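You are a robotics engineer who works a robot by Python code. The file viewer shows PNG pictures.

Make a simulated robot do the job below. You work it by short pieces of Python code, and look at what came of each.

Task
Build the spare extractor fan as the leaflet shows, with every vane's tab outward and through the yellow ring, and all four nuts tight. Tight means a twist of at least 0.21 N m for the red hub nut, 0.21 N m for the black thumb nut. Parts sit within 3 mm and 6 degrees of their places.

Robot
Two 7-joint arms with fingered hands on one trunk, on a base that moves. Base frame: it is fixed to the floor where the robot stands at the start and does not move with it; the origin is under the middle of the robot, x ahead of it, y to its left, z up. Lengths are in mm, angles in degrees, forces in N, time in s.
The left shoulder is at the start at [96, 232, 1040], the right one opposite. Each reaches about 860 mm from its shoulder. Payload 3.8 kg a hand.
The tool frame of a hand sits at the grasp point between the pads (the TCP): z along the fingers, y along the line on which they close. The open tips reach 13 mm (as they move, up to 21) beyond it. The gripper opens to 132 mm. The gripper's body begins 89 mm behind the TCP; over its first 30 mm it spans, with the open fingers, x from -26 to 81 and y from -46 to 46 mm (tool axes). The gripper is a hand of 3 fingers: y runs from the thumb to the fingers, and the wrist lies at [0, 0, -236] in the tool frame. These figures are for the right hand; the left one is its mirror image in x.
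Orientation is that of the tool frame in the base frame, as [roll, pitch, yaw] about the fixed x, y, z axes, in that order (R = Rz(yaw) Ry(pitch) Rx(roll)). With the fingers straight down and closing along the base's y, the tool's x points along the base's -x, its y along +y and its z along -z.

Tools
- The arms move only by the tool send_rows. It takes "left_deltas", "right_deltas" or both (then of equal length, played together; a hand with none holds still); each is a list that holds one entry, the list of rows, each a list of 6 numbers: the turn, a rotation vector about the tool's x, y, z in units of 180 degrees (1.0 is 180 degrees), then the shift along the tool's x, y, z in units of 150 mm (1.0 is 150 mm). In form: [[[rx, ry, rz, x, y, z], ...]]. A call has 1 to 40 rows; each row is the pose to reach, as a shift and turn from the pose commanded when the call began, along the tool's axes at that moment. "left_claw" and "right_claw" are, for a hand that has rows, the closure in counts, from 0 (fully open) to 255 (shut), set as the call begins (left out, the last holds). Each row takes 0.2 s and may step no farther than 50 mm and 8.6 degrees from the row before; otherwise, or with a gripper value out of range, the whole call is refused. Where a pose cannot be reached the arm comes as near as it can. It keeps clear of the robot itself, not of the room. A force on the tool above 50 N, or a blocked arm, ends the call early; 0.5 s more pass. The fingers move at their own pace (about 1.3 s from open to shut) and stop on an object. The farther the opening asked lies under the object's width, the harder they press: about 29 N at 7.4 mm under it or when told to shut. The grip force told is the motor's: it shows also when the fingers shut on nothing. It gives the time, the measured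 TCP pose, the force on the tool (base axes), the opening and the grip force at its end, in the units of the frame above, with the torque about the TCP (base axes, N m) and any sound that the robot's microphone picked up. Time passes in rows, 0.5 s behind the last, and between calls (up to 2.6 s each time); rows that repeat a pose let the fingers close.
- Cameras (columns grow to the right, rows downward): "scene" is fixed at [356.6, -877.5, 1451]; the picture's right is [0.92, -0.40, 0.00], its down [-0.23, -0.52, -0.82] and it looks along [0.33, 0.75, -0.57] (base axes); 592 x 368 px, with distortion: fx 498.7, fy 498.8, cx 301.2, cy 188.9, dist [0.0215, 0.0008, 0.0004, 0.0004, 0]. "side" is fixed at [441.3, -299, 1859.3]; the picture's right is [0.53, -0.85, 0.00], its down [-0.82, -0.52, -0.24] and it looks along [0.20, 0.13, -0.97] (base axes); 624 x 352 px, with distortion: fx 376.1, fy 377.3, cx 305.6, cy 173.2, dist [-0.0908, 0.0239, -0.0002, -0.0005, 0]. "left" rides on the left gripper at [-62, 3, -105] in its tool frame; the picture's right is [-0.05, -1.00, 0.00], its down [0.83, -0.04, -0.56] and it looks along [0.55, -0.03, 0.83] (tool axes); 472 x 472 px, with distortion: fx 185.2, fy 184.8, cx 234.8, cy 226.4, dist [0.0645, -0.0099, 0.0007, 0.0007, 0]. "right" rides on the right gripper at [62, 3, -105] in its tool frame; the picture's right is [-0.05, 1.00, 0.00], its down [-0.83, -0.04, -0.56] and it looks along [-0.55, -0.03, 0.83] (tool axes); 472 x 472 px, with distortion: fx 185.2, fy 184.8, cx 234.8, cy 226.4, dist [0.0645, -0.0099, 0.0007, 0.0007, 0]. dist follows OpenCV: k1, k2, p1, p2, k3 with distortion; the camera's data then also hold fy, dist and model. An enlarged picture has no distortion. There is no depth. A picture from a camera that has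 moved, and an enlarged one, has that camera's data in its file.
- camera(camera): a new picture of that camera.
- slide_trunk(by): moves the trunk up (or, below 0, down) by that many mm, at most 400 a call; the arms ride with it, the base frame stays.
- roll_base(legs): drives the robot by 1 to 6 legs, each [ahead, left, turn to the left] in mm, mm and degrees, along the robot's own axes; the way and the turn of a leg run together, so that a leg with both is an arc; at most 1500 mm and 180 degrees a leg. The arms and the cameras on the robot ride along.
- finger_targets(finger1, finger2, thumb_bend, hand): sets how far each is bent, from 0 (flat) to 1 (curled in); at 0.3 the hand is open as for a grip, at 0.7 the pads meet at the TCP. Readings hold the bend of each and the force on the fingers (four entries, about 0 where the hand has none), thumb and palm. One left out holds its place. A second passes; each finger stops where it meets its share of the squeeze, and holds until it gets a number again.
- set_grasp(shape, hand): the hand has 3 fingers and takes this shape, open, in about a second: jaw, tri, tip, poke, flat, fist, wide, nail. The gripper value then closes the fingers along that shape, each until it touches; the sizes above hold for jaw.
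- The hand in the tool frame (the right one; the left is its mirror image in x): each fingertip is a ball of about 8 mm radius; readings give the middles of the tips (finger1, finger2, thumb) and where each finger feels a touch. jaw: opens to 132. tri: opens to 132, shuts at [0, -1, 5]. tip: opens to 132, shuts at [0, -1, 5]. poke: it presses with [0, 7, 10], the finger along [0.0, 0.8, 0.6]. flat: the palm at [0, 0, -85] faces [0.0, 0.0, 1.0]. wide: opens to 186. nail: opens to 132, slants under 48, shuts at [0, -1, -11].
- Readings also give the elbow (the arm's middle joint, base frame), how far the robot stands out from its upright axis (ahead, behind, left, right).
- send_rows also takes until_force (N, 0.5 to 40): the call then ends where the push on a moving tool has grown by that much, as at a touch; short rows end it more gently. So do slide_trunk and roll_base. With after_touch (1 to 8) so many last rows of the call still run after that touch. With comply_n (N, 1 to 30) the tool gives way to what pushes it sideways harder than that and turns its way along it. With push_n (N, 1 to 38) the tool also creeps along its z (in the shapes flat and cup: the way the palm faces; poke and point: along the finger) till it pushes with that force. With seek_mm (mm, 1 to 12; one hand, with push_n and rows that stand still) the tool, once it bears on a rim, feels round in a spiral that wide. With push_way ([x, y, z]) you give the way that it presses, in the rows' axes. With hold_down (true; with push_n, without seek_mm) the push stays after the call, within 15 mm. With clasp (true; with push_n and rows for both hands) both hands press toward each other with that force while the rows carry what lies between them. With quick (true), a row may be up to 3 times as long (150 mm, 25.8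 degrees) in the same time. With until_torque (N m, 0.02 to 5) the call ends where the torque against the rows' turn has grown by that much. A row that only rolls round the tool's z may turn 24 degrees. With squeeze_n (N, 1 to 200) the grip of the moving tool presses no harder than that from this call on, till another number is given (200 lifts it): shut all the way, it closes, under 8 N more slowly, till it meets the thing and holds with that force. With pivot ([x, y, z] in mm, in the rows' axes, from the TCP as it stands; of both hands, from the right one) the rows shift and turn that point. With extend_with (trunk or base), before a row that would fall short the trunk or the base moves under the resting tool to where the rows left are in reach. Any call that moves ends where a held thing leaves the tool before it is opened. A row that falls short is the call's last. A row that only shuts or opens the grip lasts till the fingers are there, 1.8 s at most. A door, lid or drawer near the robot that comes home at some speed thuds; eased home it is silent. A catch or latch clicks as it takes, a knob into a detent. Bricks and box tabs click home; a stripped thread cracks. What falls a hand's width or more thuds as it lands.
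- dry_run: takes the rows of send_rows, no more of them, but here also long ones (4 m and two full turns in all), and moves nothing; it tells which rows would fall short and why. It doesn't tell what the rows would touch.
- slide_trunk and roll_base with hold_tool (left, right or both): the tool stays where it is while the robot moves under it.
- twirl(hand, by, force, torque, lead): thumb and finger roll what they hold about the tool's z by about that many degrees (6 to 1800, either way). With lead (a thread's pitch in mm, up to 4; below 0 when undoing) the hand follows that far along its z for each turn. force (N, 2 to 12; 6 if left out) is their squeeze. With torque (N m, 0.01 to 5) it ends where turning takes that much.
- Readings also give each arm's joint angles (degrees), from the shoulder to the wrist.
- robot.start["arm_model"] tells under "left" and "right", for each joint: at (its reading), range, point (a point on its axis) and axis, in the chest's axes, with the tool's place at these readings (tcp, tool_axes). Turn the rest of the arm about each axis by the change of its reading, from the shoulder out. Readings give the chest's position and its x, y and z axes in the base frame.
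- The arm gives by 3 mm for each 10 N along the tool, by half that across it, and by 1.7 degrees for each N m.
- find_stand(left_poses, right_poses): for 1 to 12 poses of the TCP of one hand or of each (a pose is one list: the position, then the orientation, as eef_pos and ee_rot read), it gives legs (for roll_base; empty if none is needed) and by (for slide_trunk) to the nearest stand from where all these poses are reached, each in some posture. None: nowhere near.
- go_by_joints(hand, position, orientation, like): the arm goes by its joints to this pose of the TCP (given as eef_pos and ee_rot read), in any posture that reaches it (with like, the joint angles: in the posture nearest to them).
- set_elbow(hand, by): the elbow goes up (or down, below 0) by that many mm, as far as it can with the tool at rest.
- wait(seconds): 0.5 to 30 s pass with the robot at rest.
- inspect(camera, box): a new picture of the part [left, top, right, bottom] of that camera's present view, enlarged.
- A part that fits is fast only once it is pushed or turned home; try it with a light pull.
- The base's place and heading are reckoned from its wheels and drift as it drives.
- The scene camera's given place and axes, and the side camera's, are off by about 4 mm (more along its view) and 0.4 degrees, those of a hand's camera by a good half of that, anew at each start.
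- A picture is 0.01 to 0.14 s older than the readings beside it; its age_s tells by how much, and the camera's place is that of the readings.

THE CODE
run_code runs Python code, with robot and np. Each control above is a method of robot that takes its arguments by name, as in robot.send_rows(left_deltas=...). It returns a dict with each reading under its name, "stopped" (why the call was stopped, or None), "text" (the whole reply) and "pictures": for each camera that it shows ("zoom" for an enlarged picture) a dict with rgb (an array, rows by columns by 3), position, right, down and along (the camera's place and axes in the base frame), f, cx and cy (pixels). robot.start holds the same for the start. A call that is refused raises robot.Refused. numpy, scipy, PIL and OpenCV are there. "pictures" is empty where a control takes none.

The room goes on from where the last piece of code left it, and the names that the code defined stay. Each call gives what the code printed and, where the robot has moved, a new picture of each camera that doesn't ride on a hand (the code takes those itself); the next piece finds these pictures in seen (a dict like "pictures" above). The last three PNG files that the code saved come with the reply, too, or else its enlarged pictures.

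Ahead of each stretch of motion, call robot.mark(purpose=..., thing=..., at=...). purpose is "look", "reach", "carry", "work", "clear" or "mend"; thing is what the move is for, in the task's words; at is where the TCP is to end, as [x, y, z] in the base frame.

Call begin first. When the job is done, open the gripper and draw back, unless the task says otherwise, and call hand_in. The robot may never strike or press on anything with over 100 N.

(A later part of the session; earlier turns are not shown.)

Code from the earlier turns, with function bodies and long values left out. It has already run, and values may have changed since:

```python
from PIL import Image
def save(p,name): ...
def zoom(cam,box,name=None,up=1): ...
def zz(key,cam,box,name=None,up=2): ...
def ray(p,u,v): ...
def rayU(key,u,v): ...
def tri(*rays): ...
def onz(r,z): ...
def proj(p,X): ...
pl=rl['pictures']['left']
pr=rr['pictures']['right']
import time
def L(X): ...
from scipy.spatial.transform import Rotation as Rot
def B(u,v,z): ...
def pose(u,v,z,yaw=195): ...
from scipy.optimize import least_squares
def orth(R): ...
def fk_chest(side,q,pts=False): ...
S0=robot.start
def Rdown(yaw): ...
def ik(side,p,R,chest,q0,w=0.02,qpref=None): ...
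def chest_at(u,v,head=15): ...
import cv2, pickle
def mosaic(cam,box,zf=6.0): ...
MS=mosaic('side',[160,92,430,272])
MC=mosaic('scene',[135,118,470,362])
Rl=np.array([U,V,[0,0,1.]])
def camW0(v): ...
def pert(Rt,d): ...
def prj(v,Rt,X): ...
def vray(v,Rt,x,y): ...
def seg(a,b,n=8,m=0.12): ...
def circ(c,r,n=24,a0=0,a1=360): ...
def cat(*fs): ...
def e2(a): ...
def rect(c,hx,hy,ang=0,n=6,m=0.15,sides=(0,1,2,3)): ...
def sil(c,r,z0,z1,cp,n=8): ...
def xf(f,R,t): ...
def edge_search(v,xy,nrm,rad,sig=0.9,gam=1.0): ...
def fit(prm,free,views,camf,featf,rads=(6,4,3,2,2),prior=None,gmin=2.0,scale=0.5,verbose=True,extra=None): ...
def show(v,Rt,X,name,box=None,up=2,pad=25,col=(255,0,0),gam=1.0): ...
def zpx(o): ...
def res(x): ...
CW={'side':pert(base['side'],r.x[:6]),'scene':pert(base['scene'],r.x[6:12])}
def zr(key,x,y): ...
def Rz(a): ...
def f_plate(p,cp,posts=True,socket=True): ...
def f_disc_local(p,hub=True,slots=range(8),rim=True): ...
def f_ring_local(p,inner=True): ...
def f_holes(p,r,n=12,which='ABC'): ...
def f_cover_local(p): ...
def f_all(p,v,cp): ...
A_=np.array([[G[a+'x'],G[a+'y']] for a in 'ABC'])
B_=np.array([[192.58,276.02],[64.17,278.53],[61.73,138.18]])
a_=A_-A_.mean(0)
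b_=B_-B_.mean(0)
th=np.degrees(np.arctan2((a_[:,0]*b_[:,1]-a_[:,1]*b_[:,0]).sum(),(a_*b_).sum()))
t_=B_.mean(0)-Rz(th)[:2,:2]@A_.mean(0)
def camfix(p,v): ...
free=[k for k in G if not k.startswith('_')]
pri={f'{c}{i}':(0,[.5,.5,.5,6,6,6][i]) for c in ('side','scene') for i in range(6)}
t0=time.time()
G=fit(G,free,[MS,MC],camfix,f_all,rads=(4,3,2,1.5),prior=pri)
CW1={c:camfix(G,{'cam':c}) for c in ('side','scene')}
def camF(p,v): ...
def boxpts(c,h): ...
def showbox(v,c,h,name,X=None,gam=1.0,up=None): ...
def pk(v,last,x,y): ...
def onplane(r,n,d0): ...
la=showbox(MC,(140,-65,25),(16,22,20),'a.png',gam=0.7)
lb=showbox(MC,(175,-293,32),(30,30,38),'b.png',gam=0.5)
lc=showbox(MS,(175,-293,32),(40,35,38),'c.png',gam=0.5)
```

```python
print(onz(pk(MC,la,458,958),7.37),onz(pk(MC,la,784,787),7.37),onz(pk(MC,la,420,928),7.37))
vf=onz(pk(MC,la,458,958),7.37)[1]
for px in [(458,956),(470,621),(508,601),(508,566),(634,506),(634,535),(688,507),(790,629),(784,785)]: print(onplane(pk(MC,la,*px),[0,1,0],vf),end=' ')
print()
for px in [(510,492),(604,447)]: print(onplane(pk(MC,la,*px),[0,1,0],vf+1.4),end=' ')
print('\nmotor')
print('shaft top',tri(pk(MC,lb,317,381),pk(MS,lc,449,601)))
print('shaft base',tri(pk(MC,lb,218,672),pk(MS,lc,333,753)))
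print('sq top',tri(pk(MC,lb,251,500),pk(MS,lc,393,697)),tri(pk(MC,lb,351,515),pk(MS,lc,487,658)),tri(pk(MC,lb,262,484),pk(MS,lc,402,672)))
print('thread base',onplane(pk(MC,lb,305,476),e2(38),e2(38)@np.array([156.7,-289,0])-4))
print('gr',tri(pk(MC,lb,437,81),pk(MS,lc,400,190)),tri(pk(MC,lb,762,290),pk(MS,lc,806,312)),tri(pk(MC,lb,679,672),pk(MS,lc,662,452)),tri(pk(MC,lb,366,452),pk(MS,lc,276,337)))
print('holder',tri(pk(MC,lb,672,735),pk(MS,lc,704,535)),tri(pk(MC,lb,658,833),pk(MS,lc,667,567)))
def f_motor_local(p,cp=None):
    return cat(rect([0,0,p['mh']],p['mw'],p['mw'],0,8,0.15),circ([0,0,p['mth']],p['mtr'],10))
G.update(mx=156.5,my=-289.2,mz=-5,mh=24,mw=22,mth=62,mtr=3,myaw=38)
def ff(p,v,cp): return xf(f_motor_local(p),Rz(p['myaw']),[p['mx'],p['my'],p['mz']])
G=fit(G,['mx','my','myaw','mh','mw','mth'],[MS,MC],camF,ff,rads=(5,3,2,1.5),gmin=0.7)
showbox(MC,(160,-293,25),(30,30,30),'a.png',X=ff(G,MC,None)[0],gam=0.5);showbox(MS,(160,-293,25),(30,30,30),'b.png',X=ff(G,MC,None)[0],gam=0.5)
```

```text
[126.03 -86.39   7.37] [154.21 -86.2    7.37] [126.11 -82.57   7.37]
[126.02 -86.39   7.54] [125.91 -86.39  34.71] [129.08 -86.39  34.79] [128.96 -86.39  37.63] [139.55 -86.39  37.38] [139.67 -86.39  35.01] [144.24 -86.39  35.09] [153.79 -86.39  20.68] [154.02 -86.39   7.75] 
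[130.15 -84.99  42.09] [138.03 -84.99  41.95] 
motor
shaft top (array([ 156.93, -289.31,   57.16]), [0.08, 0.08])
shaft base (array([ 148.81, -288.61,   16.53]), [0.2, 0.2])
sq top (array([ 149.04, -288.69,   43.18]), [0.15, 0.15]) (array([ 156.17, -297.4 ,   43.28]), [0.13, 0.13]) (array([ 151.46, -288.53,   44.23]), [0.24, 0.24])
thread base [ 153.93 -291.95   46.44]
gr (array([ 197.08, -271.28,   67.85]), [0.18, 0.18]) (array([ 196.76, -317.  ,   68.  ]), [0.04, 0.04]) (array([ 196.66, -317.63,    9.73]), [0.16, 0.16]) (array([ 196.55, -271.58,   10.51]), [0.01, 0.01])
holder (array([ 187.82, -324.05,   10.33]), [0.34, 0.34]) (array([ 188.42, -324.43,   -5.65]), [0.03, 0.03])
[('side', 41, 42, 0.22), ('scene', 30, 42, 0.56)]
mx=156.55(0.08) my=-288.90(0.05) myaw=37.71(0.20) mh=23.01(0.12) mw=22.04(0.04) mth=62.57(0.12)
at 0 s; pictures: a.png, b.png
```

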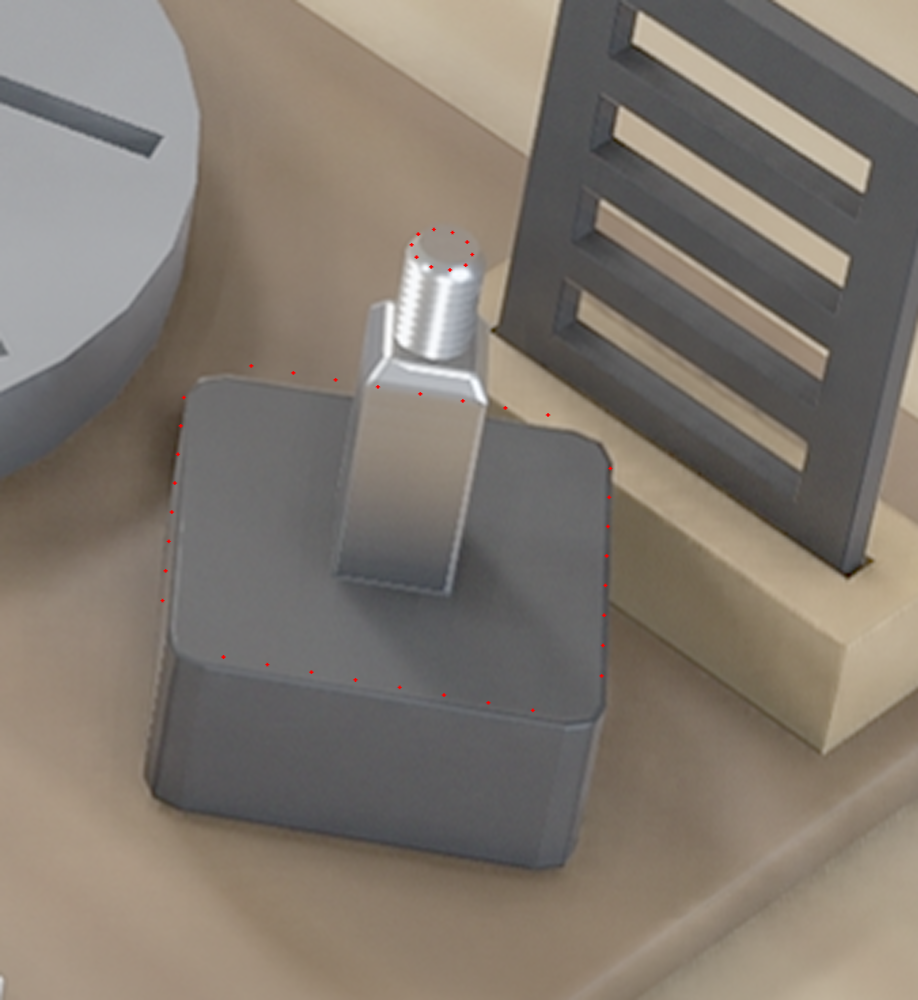

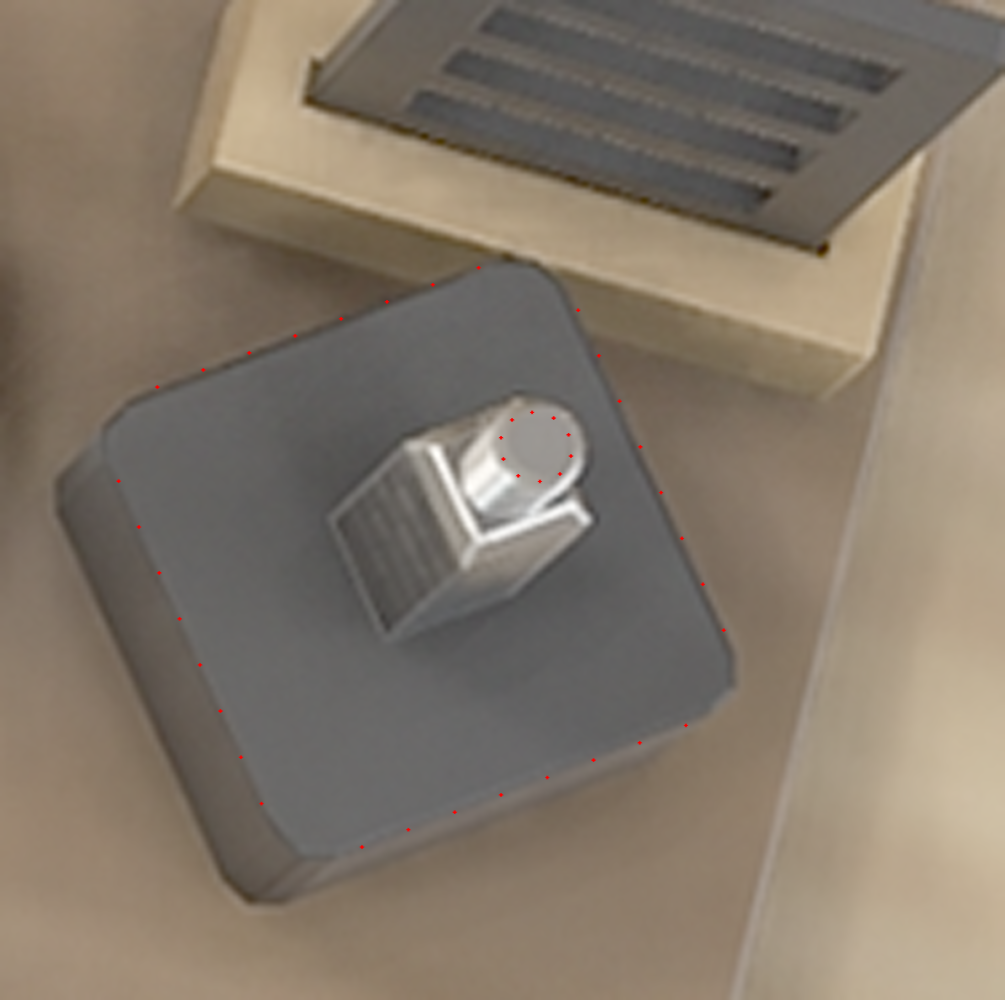

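```python
G.update(mx=156.8,my=-289.2,mz=-5.5,mh=22,mth=62.7,myaw=37.8)
tgt=B(-402,-8,0)[:2]; th=np.radians(15); d=Rz(-7.5)[:2,:2]@tgt/(np.sin(th/2)/(th/2)); print(tgt,d)
robot.mark(purpose='reach',thing='motor',at=[float(x) for x in np.round(B(156.8,-289.2,30))])
r=robot.roll_base(legs=[[float(d[0]),float(d[1]),15.0]])
print(r['text']); last=r
```

```text
[ 173.15 -268.61] [ 137.   -289.74]
clock: 3.2
left_eef_pos: [652.0, -112.3, 1108.4]
left_ee_rot: [-179.9, 0.0, -164.8]
left_wrist_force: [-0.7, 0.7, 1.2]
left_torque: [-0.01, -0.02, 0.0]
left_opening: 131.8
left_finger_force: 0.2
left_shape: jaw
left_bend: [0.3, 0.3, 0.3]
left_finger forces: [0.1, 0.0, 0.1, 0.0, 0.1, 0.0]
left_fingertips: [[-12.8, 74.0, 5.4], [12.1, 74.4, 5.3], [0.5, -75.5, 4.1]]
left_joint angles: [148.6, 39.7, -69.5, 65.0, -67.3, 115.2, -24.3]
left_elbow: [464.6, 74.1, 1206.3]
right_eef_pos: [548.5, -476.9, 1117.3]
right_ee_rot: [-180.0, 0.0, -164.9]
right_wrist_force: [-0.6, -0.8, 0.2]
right_torque: [-0.03, 0.0, -0.03]
right_opening: 132.0
right_finger_force: 0.3
right_shape: jaw
right_bend: [0.3, 0.3, 0.3]
right_finger forces: [0.1, 0.0, 0.0, 0.0, 0.1, 0.1]
right_fingertips: [[11.8, 73.3, 5.1], [-12.1, 73.6, 4.7], [-0.1, -76.1, 4.6]]
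right_joint angles: [51.3, 131.9, 21.6, 107.8, -36.5, 110.3, 133.4]
right_elbow: [392.6, -698.0, 1228.7]
trunk travel left (down, up): [-325.0, 157.0]
robot x, y, heading: [168.9, -262.5, 14.8]
stands out: [594.0, 284.0, 320.0, 562.0]
chest position: [215.3, -247.3, 1025.3]
chest axes: [[0.8285, 0.2227, -0.5137], [-0.26, 0.9656, -0.0007], [0.4959, 0.1342, 0.858]]
at 3 s; pictures: scene, side
```

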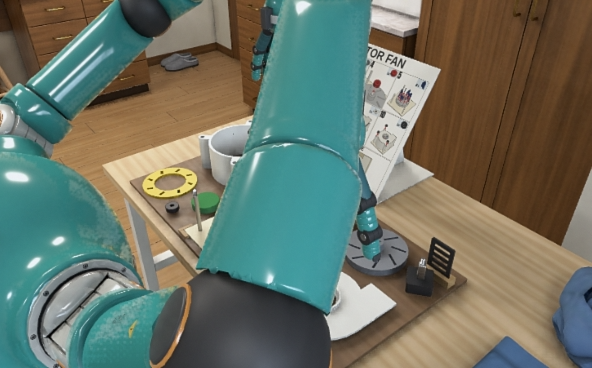

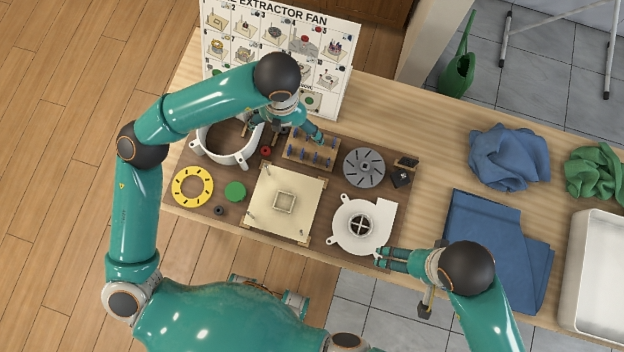

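```python
def toolB(r,s): return Rot.from_euler('xyz',r[s+'_ee_rot'],degrees=True).as_matrix(),np.array(r[s+'_eef_pos'],float)
def camtool(r,s,p):
    R,t=toolB(r,s); Rc_=orth(np.array([p['right'],p['down'],p['along']])); return Rc_@R,R.T@(np.array(p['position'])-t)
for s,p0 in (('left',pl),('right',pr)):
    p=robot.camera(camera=s)['pictures'][s]
    for rr_,pp in ((S0,p0),(last,p)):
        a,b=camtool(rr_,s,pp); print(s,np.round(a,4).tolist(),b)
    Image.fromarray(p['rgb']).resize((944,944),Image.LANCZOS).save(s+'.png')
```

```text
left [[-0.051, -0.9987, -0.0024], [0.8318, -0.0411, -0.5536], [0.5528, -0.0302, 0.8328]] [ -61.81    4.49 -105.2 ]
left [[-0.0516, -0.9987, 0.0012], [0.8308, -0.0435, -0.5549], [0.5542, -0.0277, 0.8319]] [ -61.25    4.42 -104.11]
right [[-0.0523, 0.9986, 0.0003], [-0.8305, -0.0433, -0.5554], [-0.5546, -0.0293, 0.8316]] [  59.11    2.9  -103.6 ]
right [[-0.0532, 0.9986, -0.0004], [-0.8295, -0.0444, -0.5568], [-0.556, -0.0293, 0.8307]] [  62.7     1.38 -102.8 ]
at 3 s; pictures: left.png, right.png
```

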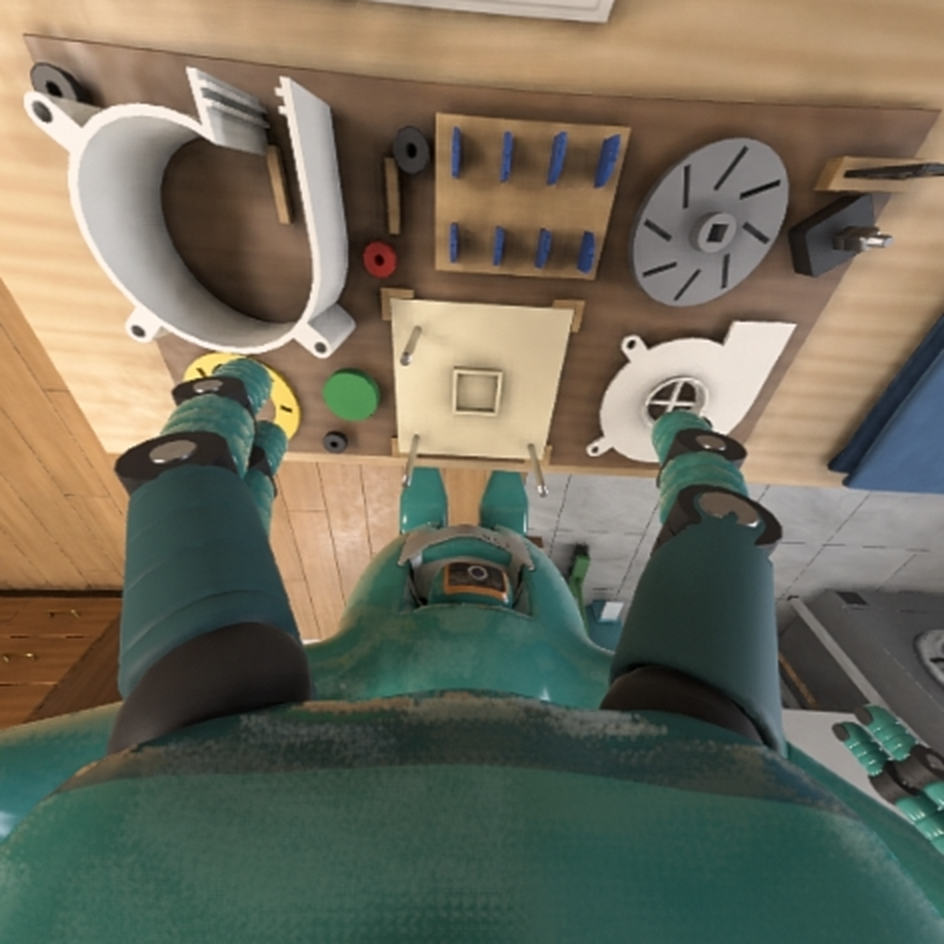

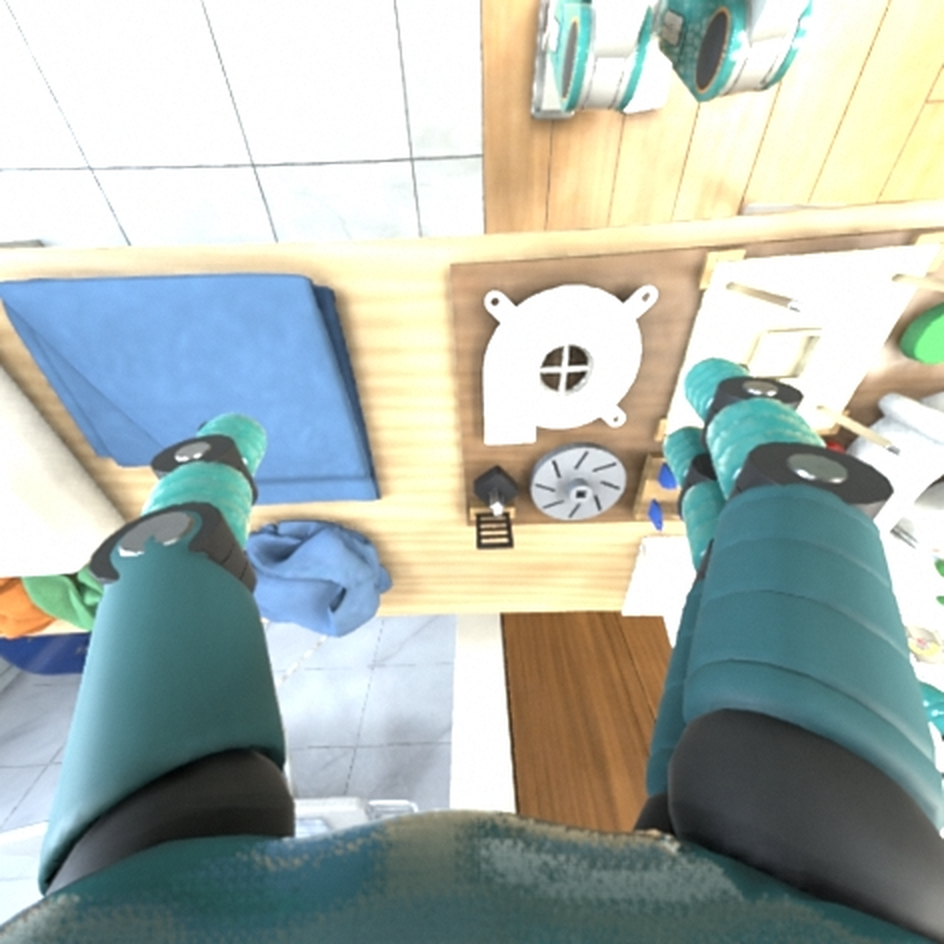

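```python
HE0={'left':(orth(np.array([[-0.0513,-0.9987,-0.0006],[0.8313,-0.0423,-0.5542],[0.5535,-0.029,0.8323]])),np.array([-62.,3,-105])),
     'right':(orth(np.array([[-0.0527,0.9986,0],[-0.83,-0.0436,-0.556],[-0.5553,-0.0293,0.8312]])),np.array([62.,3,-105]))}
HE=dict(HE0)
BW=[Rl.copy(),L([0,0,0])]     # base reading -> layout frame W
def toolW_read(r,s):
    R,t=toolB(r,s); return BW[0]@R,BW[0]@t+BW[1]
def cam_from_tool(T,s): R,t=T; return HE[s][0]@R.T,R@HE[s][1]+t
def tool_from_cam(Rt,s): R=Rt[0].T@HE[s][0]; return R,Rt[1]-R@HE[s][1]
def ypr(R):
    # tilt of the tool's z from straight down (as rotation about W x,y) and yaw of the tool's x in W
    yaw=np.degrees(np.arctan2(R[1,0],R[0,0])); z=R[:,2]; return np.array([np.degrees(np.arcsin(z[1])),-np.degrees(np.arcsin(z[0])),yaw])
def gradimg(v,sig):
    k=('g',sig)
    if k not in v:
        b=cv2.GaussianBlur(v['img'],(0,0),1.0); gx=cv2.Sobel(b,cv2.CV_32F,1,0)/8; gy=cv2.Sobel(b,cv2.CV_32F,0,1)/8
        xx=(gx*gx).sum(2);yy=(gy*gy).sum(2);xy=(gx*gy).sum(2); m=np.sqrt(xx+yy); w=np.minimum(m,12)/12/(m*m+1e-3)*cv2.erode(v['valid'].astype(np.uint8),np.ones((7,7)))
        v[k]=np.stack([cv2.GaussianBlur((a*w).astype(np.float32),(0,0),sig) for a in (xx-yy,2*xy)],-1)
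    return v[k]
def score(v,Rt,F,sig):
    g=gradimg(v,sig); xy=prj(v,Rt,F[0]); t=prj(v,Rt,F[0]+0.1*F[1])-xy; a=2*np.arctan2(t[:,0],-t[:,1])
    s=cv2.remap(g,xy[:,None,0].astype(np.float32),xy[:,None,1].astype(np.float32),cv2.INTER_LINEAR)[:,0]
    return float((s[:,0]*np.cos(a)+s[:,1]*np.sin(a)).sum())
def coarse(v,Rt,F,rng=8,st=1.0,sig=2.5):
    best=max(((score(v,(Rt[0],Rt[1]+np.array([a,b,0])),F,sig),a,b) for a in np.arange(-rng,rng+.01,st) for b in np.arange(-rng,rng+.01,st)))
    from scipy.optimize import minimize
    Rt=(Rt[0],Rt[1]+np.array([best[1],best[2],0]))
    return Rt
def infront(F,v,Rt,mask=None):
    Y=(F[0]-Rt[1])@Rt[0].T; xy=prj(v,Rt,F[0]); H,W=v['img'].shape[:2]
    ok=(Y[:,2]>20)&(xy[:,0]>0)&(xy[:,0]<W-1)&(xy[:,1]>0)&(xy[:,1]<H-1)
    if mask is not None: ok&=~mask[xy[:,1].clip(0,H-1).astype(int),xy[:,0].clip(0,W-1).astype(int)]
    return F[0][ok],F[1][ok]
def tealmask(v,dil=9):
    h=cv2.cvtColor(cv2.GaussianBlur(v['img'],(0,0),2).astype(np.uint8),cv2.COLOR_RGB2HSV)
    m=((h[...,0]>76)&(h[...,0]<102)&(h[...,1]>70)).astype(np.uint8); m=cv2.morphologyEx(m,cv2.MORPH_OPEN,np.ones((9,9)))
    return cv2.dilate(m,np.ones((dil,dil)))>0
def localize(v,Rt0,featf,rng=8,rads=(8,5,3,2,1.5),verbose=True):
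    m=tealmask(v); F=infront(featf(Rt0[1]),v,Rt0)
    Rt=coarse(v,Rt0,F,rng) if rng else Rt0
    F=infront(featf(Rt[1]),v,Rt,m)
    ks=[f'c{i}' for i in range(6)]
    p=fit(dict.fromkeys(ks,0.),ks,[v],lambda p,v:pert(Rt,np.array([p[k] for k in ks])),lambda p,v,cp:F,rads=rads,prior={k:(0,[1,1,1,6,6,6][i]) for i,k in enumerate(ks)},verbose=verbose,gmin=1.5)
    v['Rt']=pert(Rt,np.array([p[k] for k in ks])); v['F']=F; v['sd']=p['_sd']; return v['Rt']
ST=dict(disc='mat',ring='mat',cover='mat',hous='mat',motor='mat',green='mat',red='mat',n1='mat',n2='mat')
def f_static(cp):
    p=G; fs=[f_plate(p,cp,posts=ST['hous']=='mat',socket=ST['disc']=='mat'),rect([p['rx'],p['ry'],p['rz']],p['rhx'],p['rhy'],p['ryaw'],14,0.06)]
    if ST['disc'] in('mat','on'): fs.append(xf(f_disc_local(p,hub=ST['red']=='mat'),Rz(p['dyaw']),[p['dx'],p['dy'],p['dz']]))
    if ST['ring'] in('mat','on'): fs.append(xf(f_ring_local(p),Rz(p['yyaw']),[p['yx'],p['yy'],p['yz']]))
    if ST['cover'] in('mat','on'): fs.append(xf(f_cover_local(p),Rz(p['cyaw']),[p['cx'],p['cy'],p['cz']]))
    if ST['hous']=='mat': fs.append(xf(f_holes(p,p['hhr'],12),Rz(p['hyaw']),[p['hx'],p['hy'],p['hz']]))
    if ST['green']=='mat': fs.append(circ([p['gx'],p['gy'],p['gz']],p['gR'],20))
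    for n in ('red','n1','n2'):
        if ST[n]=='mat': fs.append(circ([p[n+'x'],p[n+'y'],p[n+'z']],p['nhr'],12))
    return cat(*fs)
VL=mosaic('left',[10,15,472,255],3); VR=mosaic('right',[215,110,472,290],4)
for s,v in (('left',VL),('right',VR)):
    T0=toolW_read(last,s); Rt=localize(v,cam_from_tool(T0,s),f_static,rng=12); T=tool_from_cam(Rt,s)
    print(s,'read',T0[1],ypr(T0[0]),'seen',T[1],ypr(T[0]),'diff',T[1]-T0[1])
    show(v,Rt,v['F'][0],s+'.png',up=None)
```

```text
[('left', 591, 604, 0.15)]
c0=0.02(0.02) c1=-0.11(0.01) c2=0.31(0.01) c3=0.38(0.15) c4=0.39(0.12) c5=3.60(0.05)
left read [100.99  19.05 276.4 ] [  -0.1   -0.  -179.8] seen [108.35  14.24 280.02] [  -0.02    0.02 -179.48] diff [ 7.35 -4.81  3.62]
[('right', 364, 456, 0.28)]
c0=-0.30(0.04) c1=-0.34(0.05) c2=0.05(0.02) c3=4.51(0.26) c4=-0.84(0.35) c5=-7.60(0.31)
right read [ -93.35 -306.34  285.3 ] [  -0.    -0.  -179.9] seen [ -86.36 -312.42  277.38] [   0.27    0.29 -179.67] diff [ 6.99 -6.08 -7.92]
at 3 s; pictures: left.png, right.png
```

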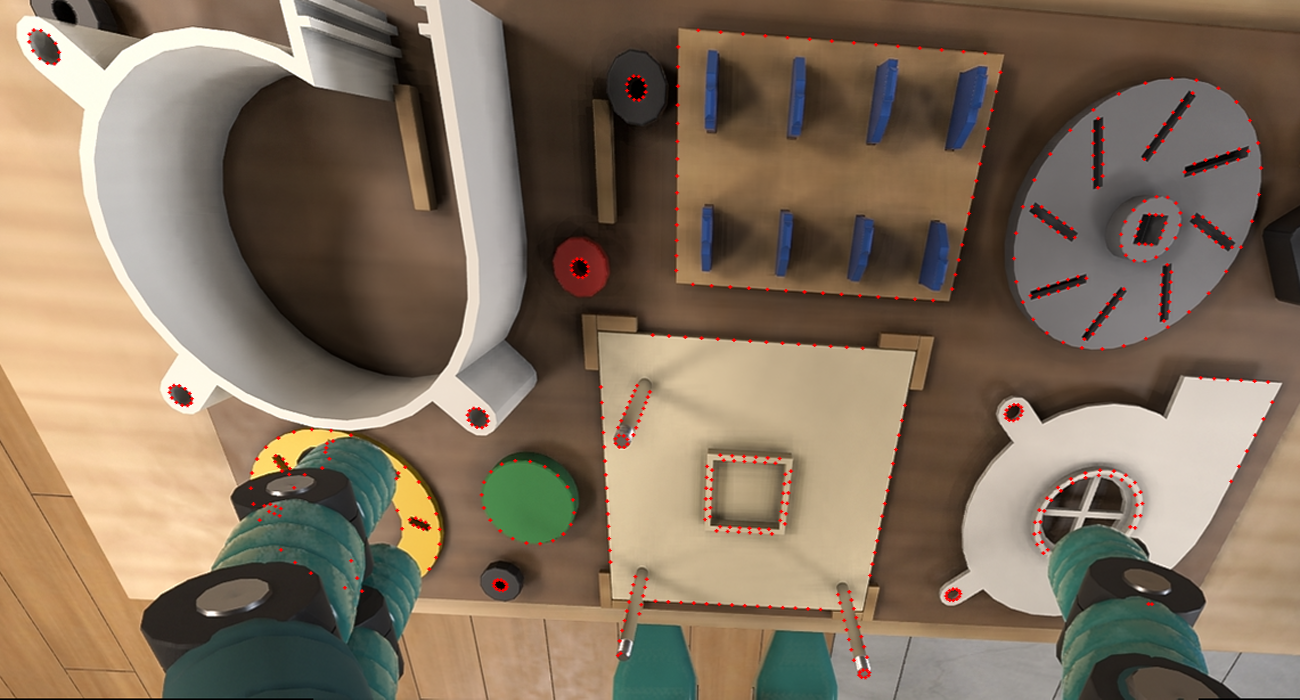

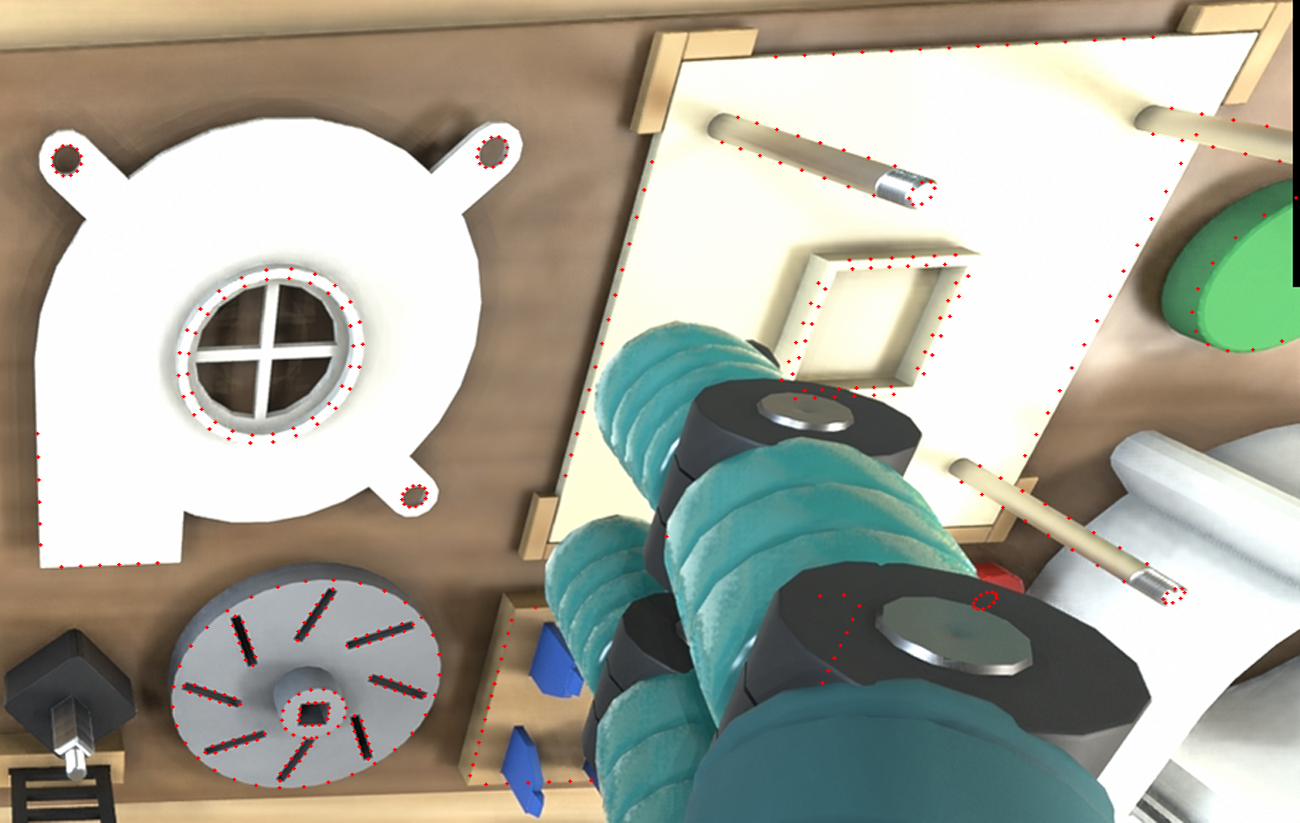

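```python
from scipy.optimize import minimize
def coarse(v,Rt,F,rng=8,st=1.5,sig=3.0,rot=True):
    g=np.arange(-rng,rng+.01,st); gz=np.arange(-rng/2,rng/2+.01,st*1.5) if rng>=3 else [0]
    sc=sorted(((score(v,(Rt[0],Rt[1]+np.array([a,b,c])),F,sig),a,b,c) for a in g for b in g for c in gz),reverse=True)[:3]
    out=[]
    for s0 in sc:
        x=np.array([0,0,0,*s0[1:]])
        for sg in (sig,1.5):
            x=minimize(lambda x:-score(v,pert(Rt,x),F,sg)+0.3*np.sum((x[:3]/0.5)**2),x,method='Nelder-Mead',options=dict(initial_simplex=np.vstack([x,x+np.diag([.2,.2,.2,1,1,1])]),maxfev=350,xatol=.02,fatol=.01)).x
        out.append((score(v,pert(Rt,x),F,1.5),tuple(x)))
    return pert(Rt,np.array(max(out)[1]))
def setBW(T0,T,yaw=True):
    # shift (and turn) the reading frame so that reading T0 maps onto the seen pose T
    dR=Rz(((ypr(T[0])[2]-ypr(T0[0])[2])+180)%360-180) if yaw else np.eye(3)
    BW[0]=dR@BW[0]; BW[1]=dR@(BW[1]-T0[1])+T[1]
setBW(toolW_read(last,'left'),tool_from_cam(VL['Rt'],'left'))
for s,v in (('left',VL),('right',VR)):
    T0=toolW_read(last,s); Rt=localize(v,cam_from_tool(T0,s),f_static,rng=6); T=tool_from_cam(Rt,s)
    print(s,'read',T0[1],ypr(T0[0]),'seen',T[1],ypr(T[0]),'diff',T[1]-T0[1])
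show(VR,VR['Rt'],VR['F'][0],'right.png',up=None);
```

```text
[('left', 594, 607, 0.15)]
c0=0.02(0.02) c1=-0.02(0.01) c2=-0.03(0.01) c3=0.13(0.15) c4=0.31(0.12) c5=-0.16(0.05)
left read [108.35  14.24 280.02] [  -0.1    -0.   -179.48] seen [108.35  14.22 280.02] [  -0.02    0.02 -179.48] diff [ 0.   -0.01 -0.  ]
[('right', 412, 452, 0.22)]
c0=0.16(0.03) c1=-0.12(0.02) c2=-0.07(0.01) c3=-1.02(0.18) c4=-0.93(0.17) c5=-1.31(0.21)
right read [ -84.17 -312.23  288.92] [  -0.     -0.   -179.58] seen [ -86.96 -310.94  277.02] [  -0.02    0.12 -179.68] diff [ -2.78   1.29 -11.9 ]
at 3 s; pictures: right.png
```

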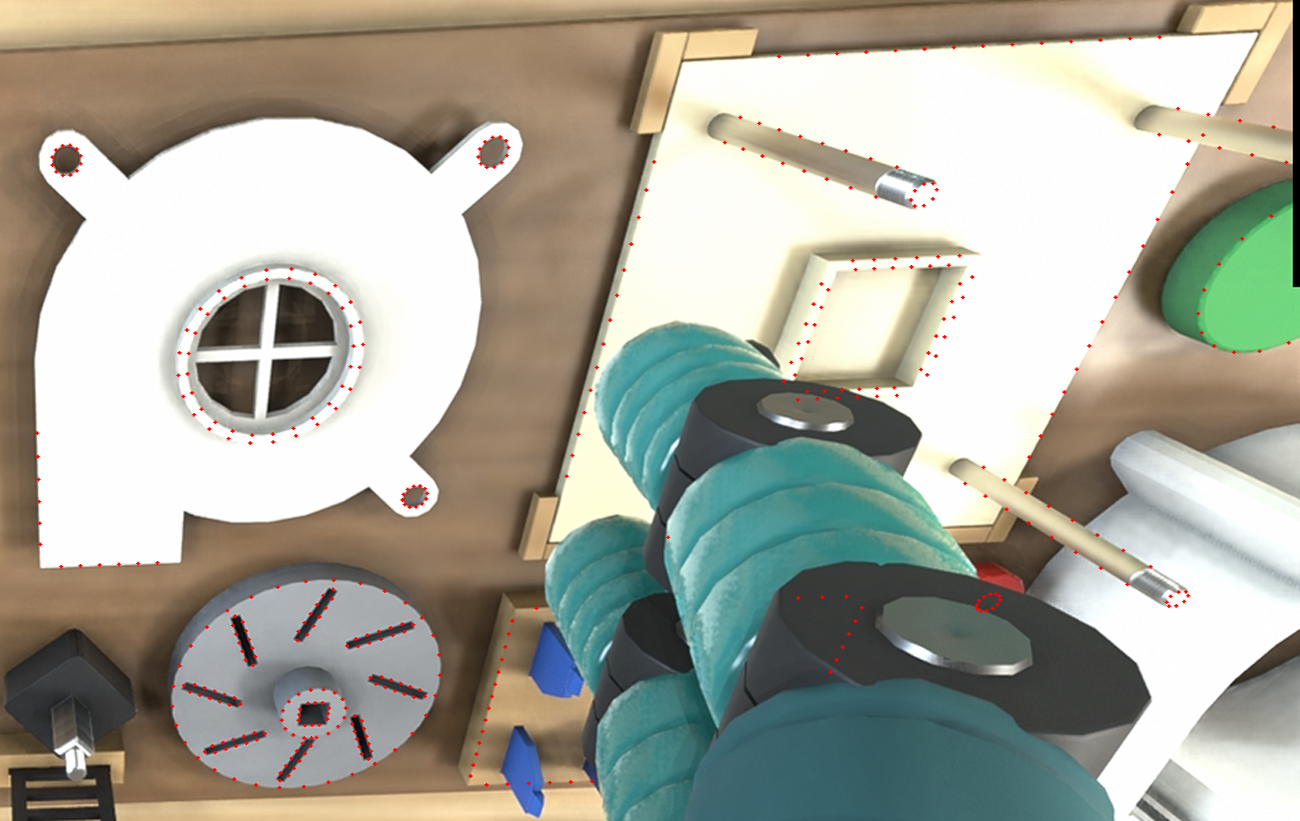

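```python
l,t,up=show.last
p=G; cov=lambda a:Rz(p['cyaw'])@np.array([p[a+'x'],p[a+'y'],0])+[p['cx'],p['cy'],p['cz']]
X=[cov('C'),cov('B'),cov('A'),[p['cx']+p['cou'],p['cy']+p['cov'],p['cz']],[p['dx'],p['dy'],p['dz']+16],[-90,-90,0],[-90,90,0],[90,-90,0],[-25.8,-25.8,10],[p['Cx'],p['Cy'],p['ph']],[p['Ax'],p['Ay'],p['ph']],[156.8,-289.2,57.2],[220,-100.3,7.4],[118.1,-100.3,7.4]]
q=np.array([(66,159),(493,151),(415,496),(41,568),(313,713),(681,62),(1259,32),(554,542),(814,254),(917,193),(1171,596),(77,769),(471,781),(513,597)],float)
q=(q+.5)/up-.5+[l,t]; X=np.array(X,float)
Rt0=cam_from_tool(toolW_read(last,'right'),'right')
r=least_squares(lambda x:(prj(VR,pert(Rt0,x),X)-q).ravel(),np.zeros(6)); print(r.x,r.fun.reshape(-1,2).T)
print(VR['fs'],VR['f'],VR['cx'],VR['cy'],VL['fs'])
def ff(x):
    v=dict(VR); v['f']=VR['f']*(1+x[6]/100); return (prj(v,pert(Rt0,x),X)-q).ravel()
r=least_squares(ff,np.zeros(7)); print(r.x,r.fun.reshape(-1,2).T)
```

```text
[ 0.05  0.31 -0.14 -4.53  2.49 -9.25] [[ 0.3  -1.49 -0.82  0.78  0.44 -1.58 -2.75 -4.81  8.49  0.14  1.23  0.63 -2.32  0.99]
 [ 1.3   0.35 -1.58 -2.44 -2.04 -1.   -1.91 -2.28  3.7   0.61 -0.91  0.1  -0.08  5.9 ]]
[751.9, 758.0, 770.0, 744.5, 747.5, 761.1] 754.95 82.8467629281397 466.1833820986834 [586.9, 566.2, 570.2, 587.4, 567.7, 564.8, 564.2, 569.4]
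[ 0.1   0.23 -0.15 -5.87  2.13 -8.    0.65] [[ 0.14 -1.33 -0.62  0.5   0.56 -1.39 -2.92 -4.46  8.74 -0.35  0.96  0.44 -1.98  1.32]
 [ 0.97  0.12 -1.71 -2.45 -1.9  -1.21 -1.9  -2.4   3.53  1.12 -0.88  0.42  0.1   5.86]]
at 3 s; pictures: none, as the robot has not moved
```

```python
FL=mosaic('left',[50,165,400,290],4); FR=mosaic('right',[40,165,450,310],4)
def tipdots(v,s,tips,r=8):
    Rt=HE[s]; out=[]
    for c in tips:
        c=np.array(c,float); d=c-Rt[1]; D=np.linalg.norm(d); d/=D; a=np.cross(d,[0,0,1]);a/=np.linalg.norm(a);b=np.cross(d,a)
        an=np.linspace(0,2*np.pi,24,endpoint=False); out.append(c+r*D/np.sqrt(D*D-r*r)*(np.cos(an)[:,None]*a+np.sin(an)[:,None]*b))
    return np.concatenate(out)
for s,v in (('left',FL),('right',FR)):
    H,W=v['img'].shape[:2]; show(v,HE[s],tipdots(v,s,last[s+'_fingertips']),s+'.png',box=[0,0,W,H],up=1.0); print(W,H)
MS2=mosaic('side',[365,215,520,330]); Image.fromarray(MS2['img'].astype(np.uint8)).save('c.png')
```

```text
1371 500
1597 581
at 3 s; pictures: left.png, right.png, c.png
```

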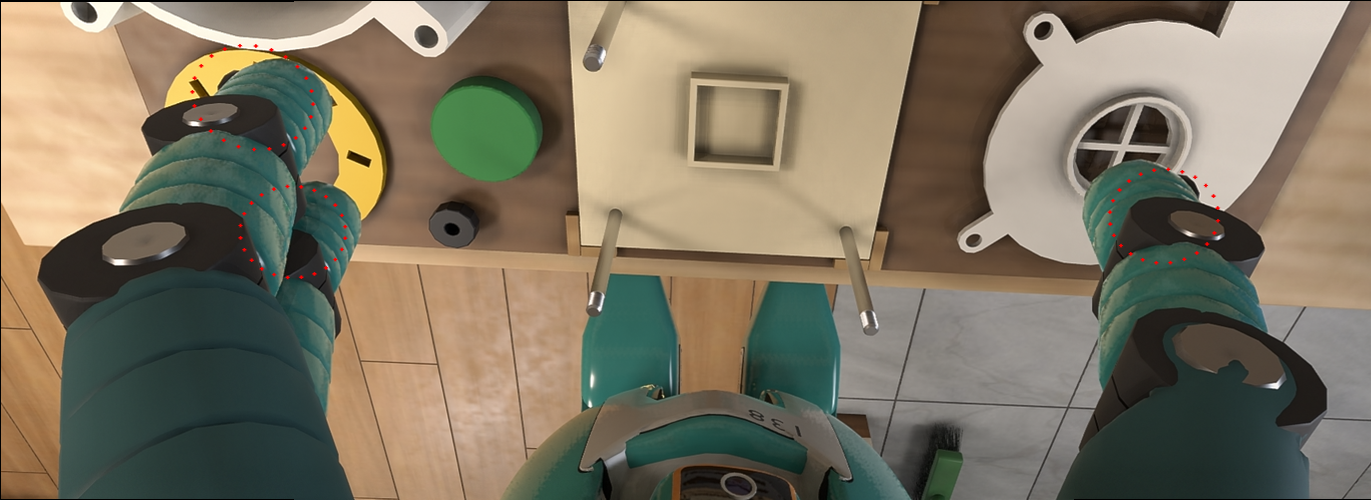

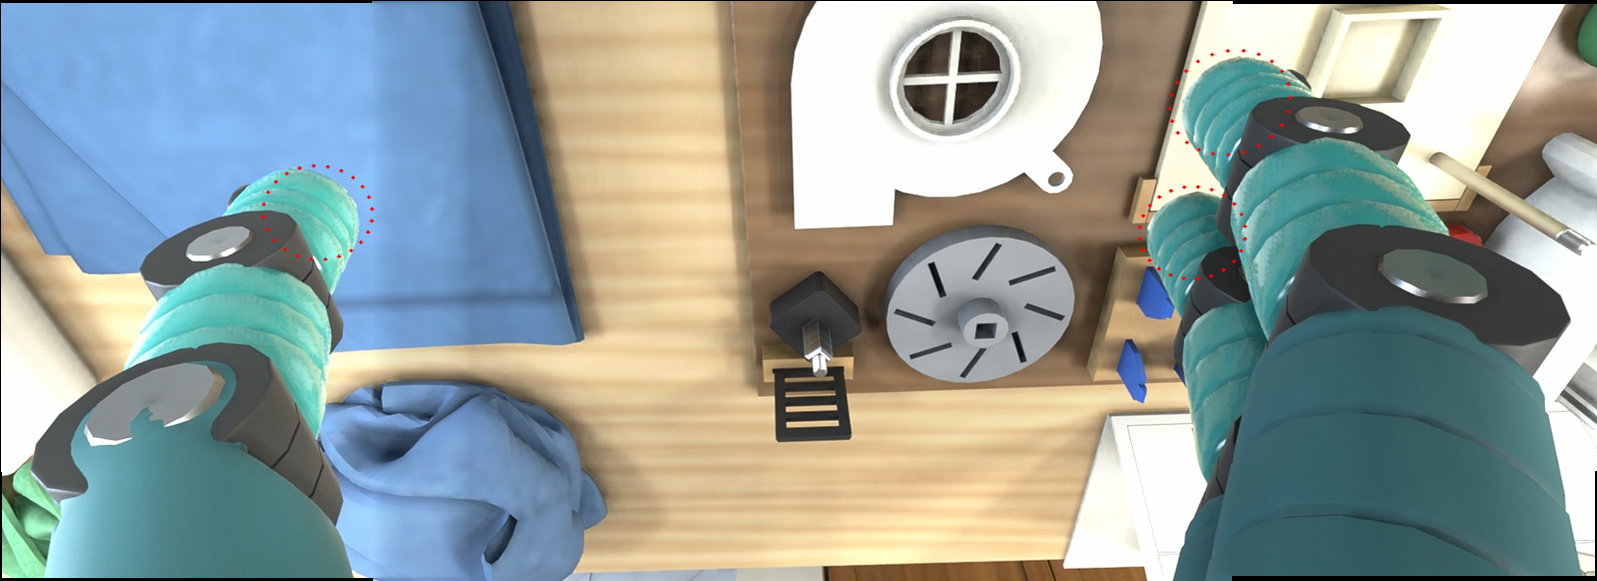

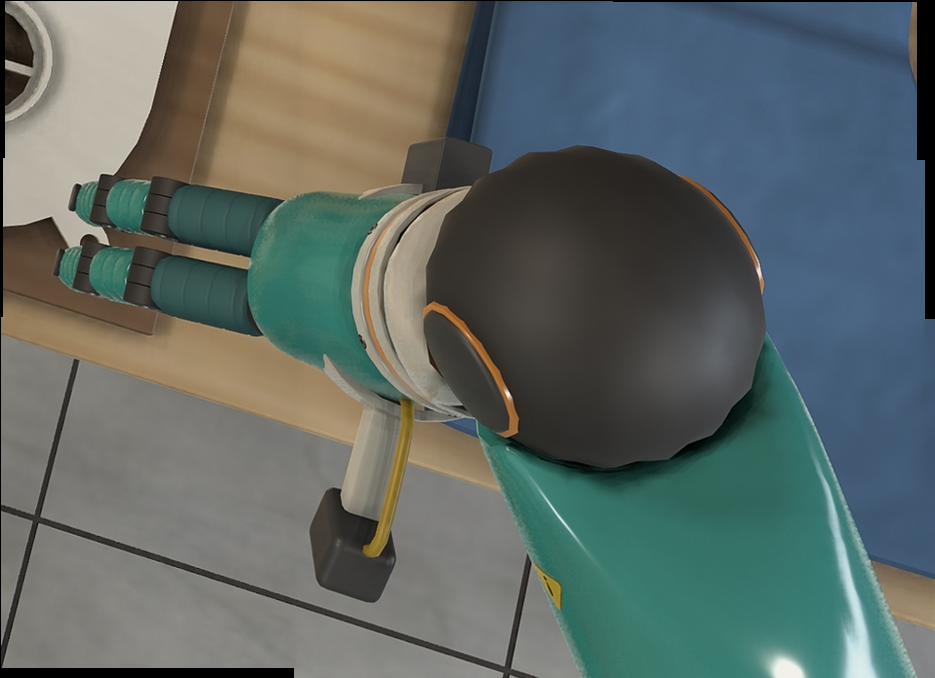

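```python
def tipfeat(tips,cp,r,arcs):
    fs=[]
    for c,(a0,a1) in zip(tips,arcs):
        c=np.array(c,float); d=c-cp; D=np.linalg.norm(d); d/=D
        a=np.array([0,-np.sign(c[1]),0.]); a-=d*(a@d); a/=np.linalg.norm(a)     # toward the middle
        b=np.cross(d,a); b*=np.sign(b[2])                                   # toward the tips' end
        an=np.radians(np.linspace(a0,a1,14))[:,None]
        fs.append((c+r*D/np.sqrt(D*D-r*r)*(np.cos(an)*a+np.sin(an)*b),-np.sin(an)*a+np.cos(an)*b))
    return cat(*fs)
tipsR=[[12,74,5],[-12,74,5],[0,-75,4.3]]; tipsL=[[-12,74,5],[12,74,5],[0,-75,4.3]]
for s,v,tp,al in (('left',FL,tipsL,-6),('right',FR,tipsR,4)):
    R0,t0=HE0[s]; t1=t0+R0[2]*al
    p=fit(dict(x=t1[0],y=t1[1],z=t1[2],r=8.),['x','y','z'],[v],lambda p,v:(R0,np.array([p['x'],p['y'],p['z']])),lambda p,v,cp:tipfeat(tp,cp,p['r'],[(-15,100)]*3),rads=(14,10,6,4,3),gmin=4,scale=1)
    HE[s]=(R0,np.array([p['x'],p['y'],p['z']])); print(s,HE[s][1],R0@(HE[s][1]-t0))
    H,W=v['img'].shape[:2]; show(v,HE[s],tipdots(v,s,tp),s+'.png',box=[0,0,W,H*0.65],up=1.0)
for s,v in (('left',VL),('right',VR)):
    T0=toolW_read(last,s);T=tool_from_cam(v['Rt'],s); print(s,T[1],T[1]-T0[1])
```

```text
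[('left', 42, 42, 0.72)]
x=-64.49(0.05) y=2.34(0.03) z=-111.77(0.05)
left [ -64.49    2.34 -111.77] [ 0.79  1.71 -7.  ]
[('right', 38, 42, 0.69)]
x=61.02(0.04) y=4.01(0.02) z=-100.82(0.04)
right [  61.02    4.01 -100.82] [ 1.06 -1.55  3.99]
left [105.85  14.86 273.25] [-2.5   0.62 -6.77]
right [ -87.92 -311.95  281.2 ] [-3.75  0.28 -7.72]
at 3 s; pictures: left.png, right.png
```

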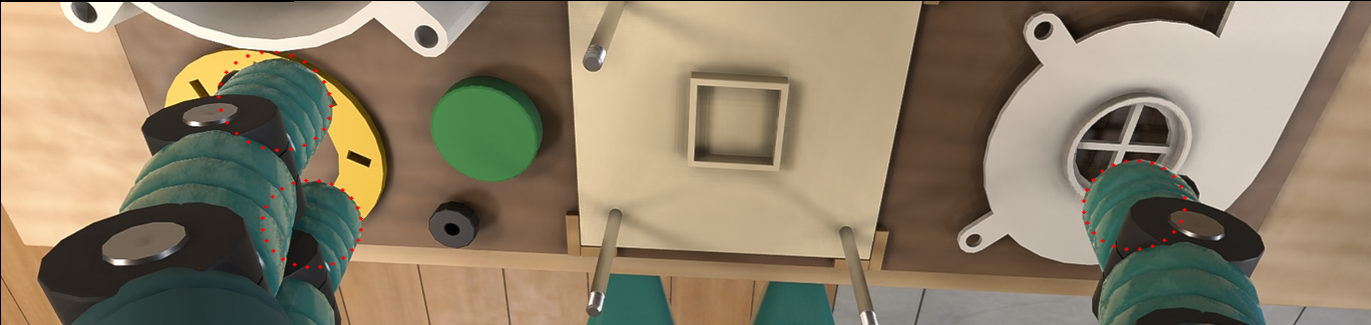

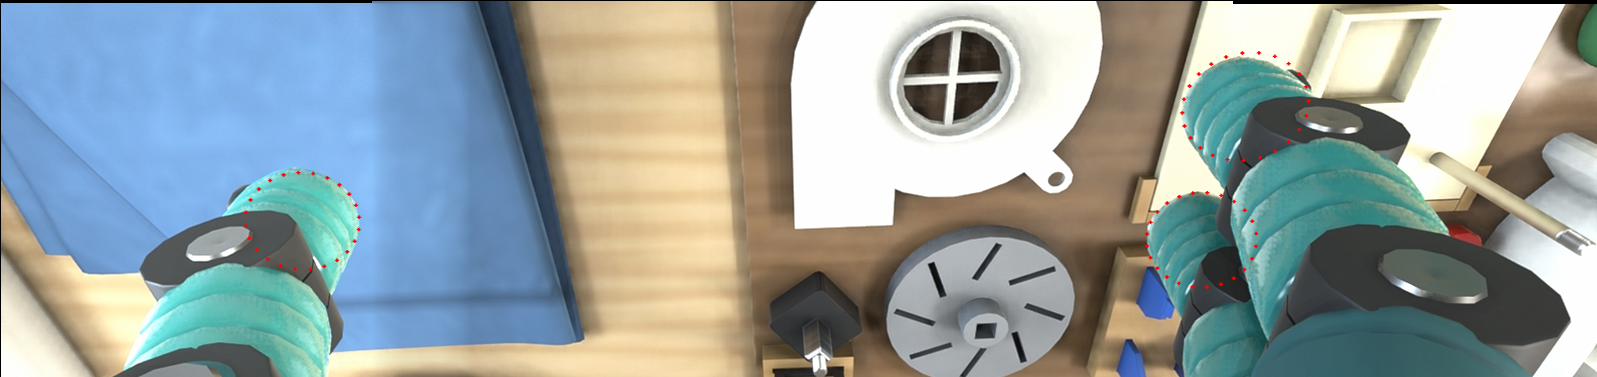

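```python
setBW(toolW_read(last,'left'),tool_from_cam(VL['Rt'],'left')); BW[1]=BW[1]+np.array([-0.6,-0.15,-0.5])
Mx=np.diag([-1,1,1.])
for n,a,b,xs in [('fDIP',(210,115),(1329,119),(20,22,24)),('fPIP',(146,244),(1431,276),(22,24,26)),('tDIP',(1197,225),(218,243),(9,11,13)),('tPIP',(1228,355),(155,402),(10,12,14))]:
    ra=vray(FL,HE['left'],*a); ra=(Mx@ra[0],Mx@ra[1]); rb=vray(FR,HE['right'],*b)
    print(n,tri(ra,rb),[ (onplane(ra,[1,0,0],x),onplane(rb,[1,0,0],x)) for x in xs[1:2]])
# the right hand as the left camera sees it, and the left hand as the scene camera sees it
VLR=mosaic('left',[392,335,472,430],5); Image.fromarray(VLR['img'].astype(np.uint8)).save('a.png')
MC2=mosaic('scene',[335,130,400,270]); Image.fromarray(MC2['img'].astype(np.uint8)).save('b.png')
MS3=mosaic('side',[235,50,335,150]); Image.fromarray(MS3['img'].astype(np.uint8)).save('c.png')
```

```text
fDIP (array([ 21.72,  67.1 , -21.17]), [0.31, 0.31]) [(array([ 22.  ,  66.19, -22.47]), array([ 22.  ,  67.17, -21.04]))]
fPIP (array([ 23.33,  54.61, -53.15]), [0.32, 0.32]) [(array([ 24.  ,  53.29, -54.58]), array([ 24.  ,  54.22, -53.55]))]
tDIP (array([ 10.22, -70.38, -18.69]), [0.31, 0.31]) [(array([ 11.  , -68.91, -20.6 ]), array([ 11.  , -69.7 , -19.39]))]
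tPIP (array([ 12.32, -55.99, -50.19]), [0.27, 0.27]) [(array([ 12.  , -56.  , -50.18]), array([ 12.  , -56.78, -49.51]))]
at 3 s; pictures: a.png, b.png, c.png
```

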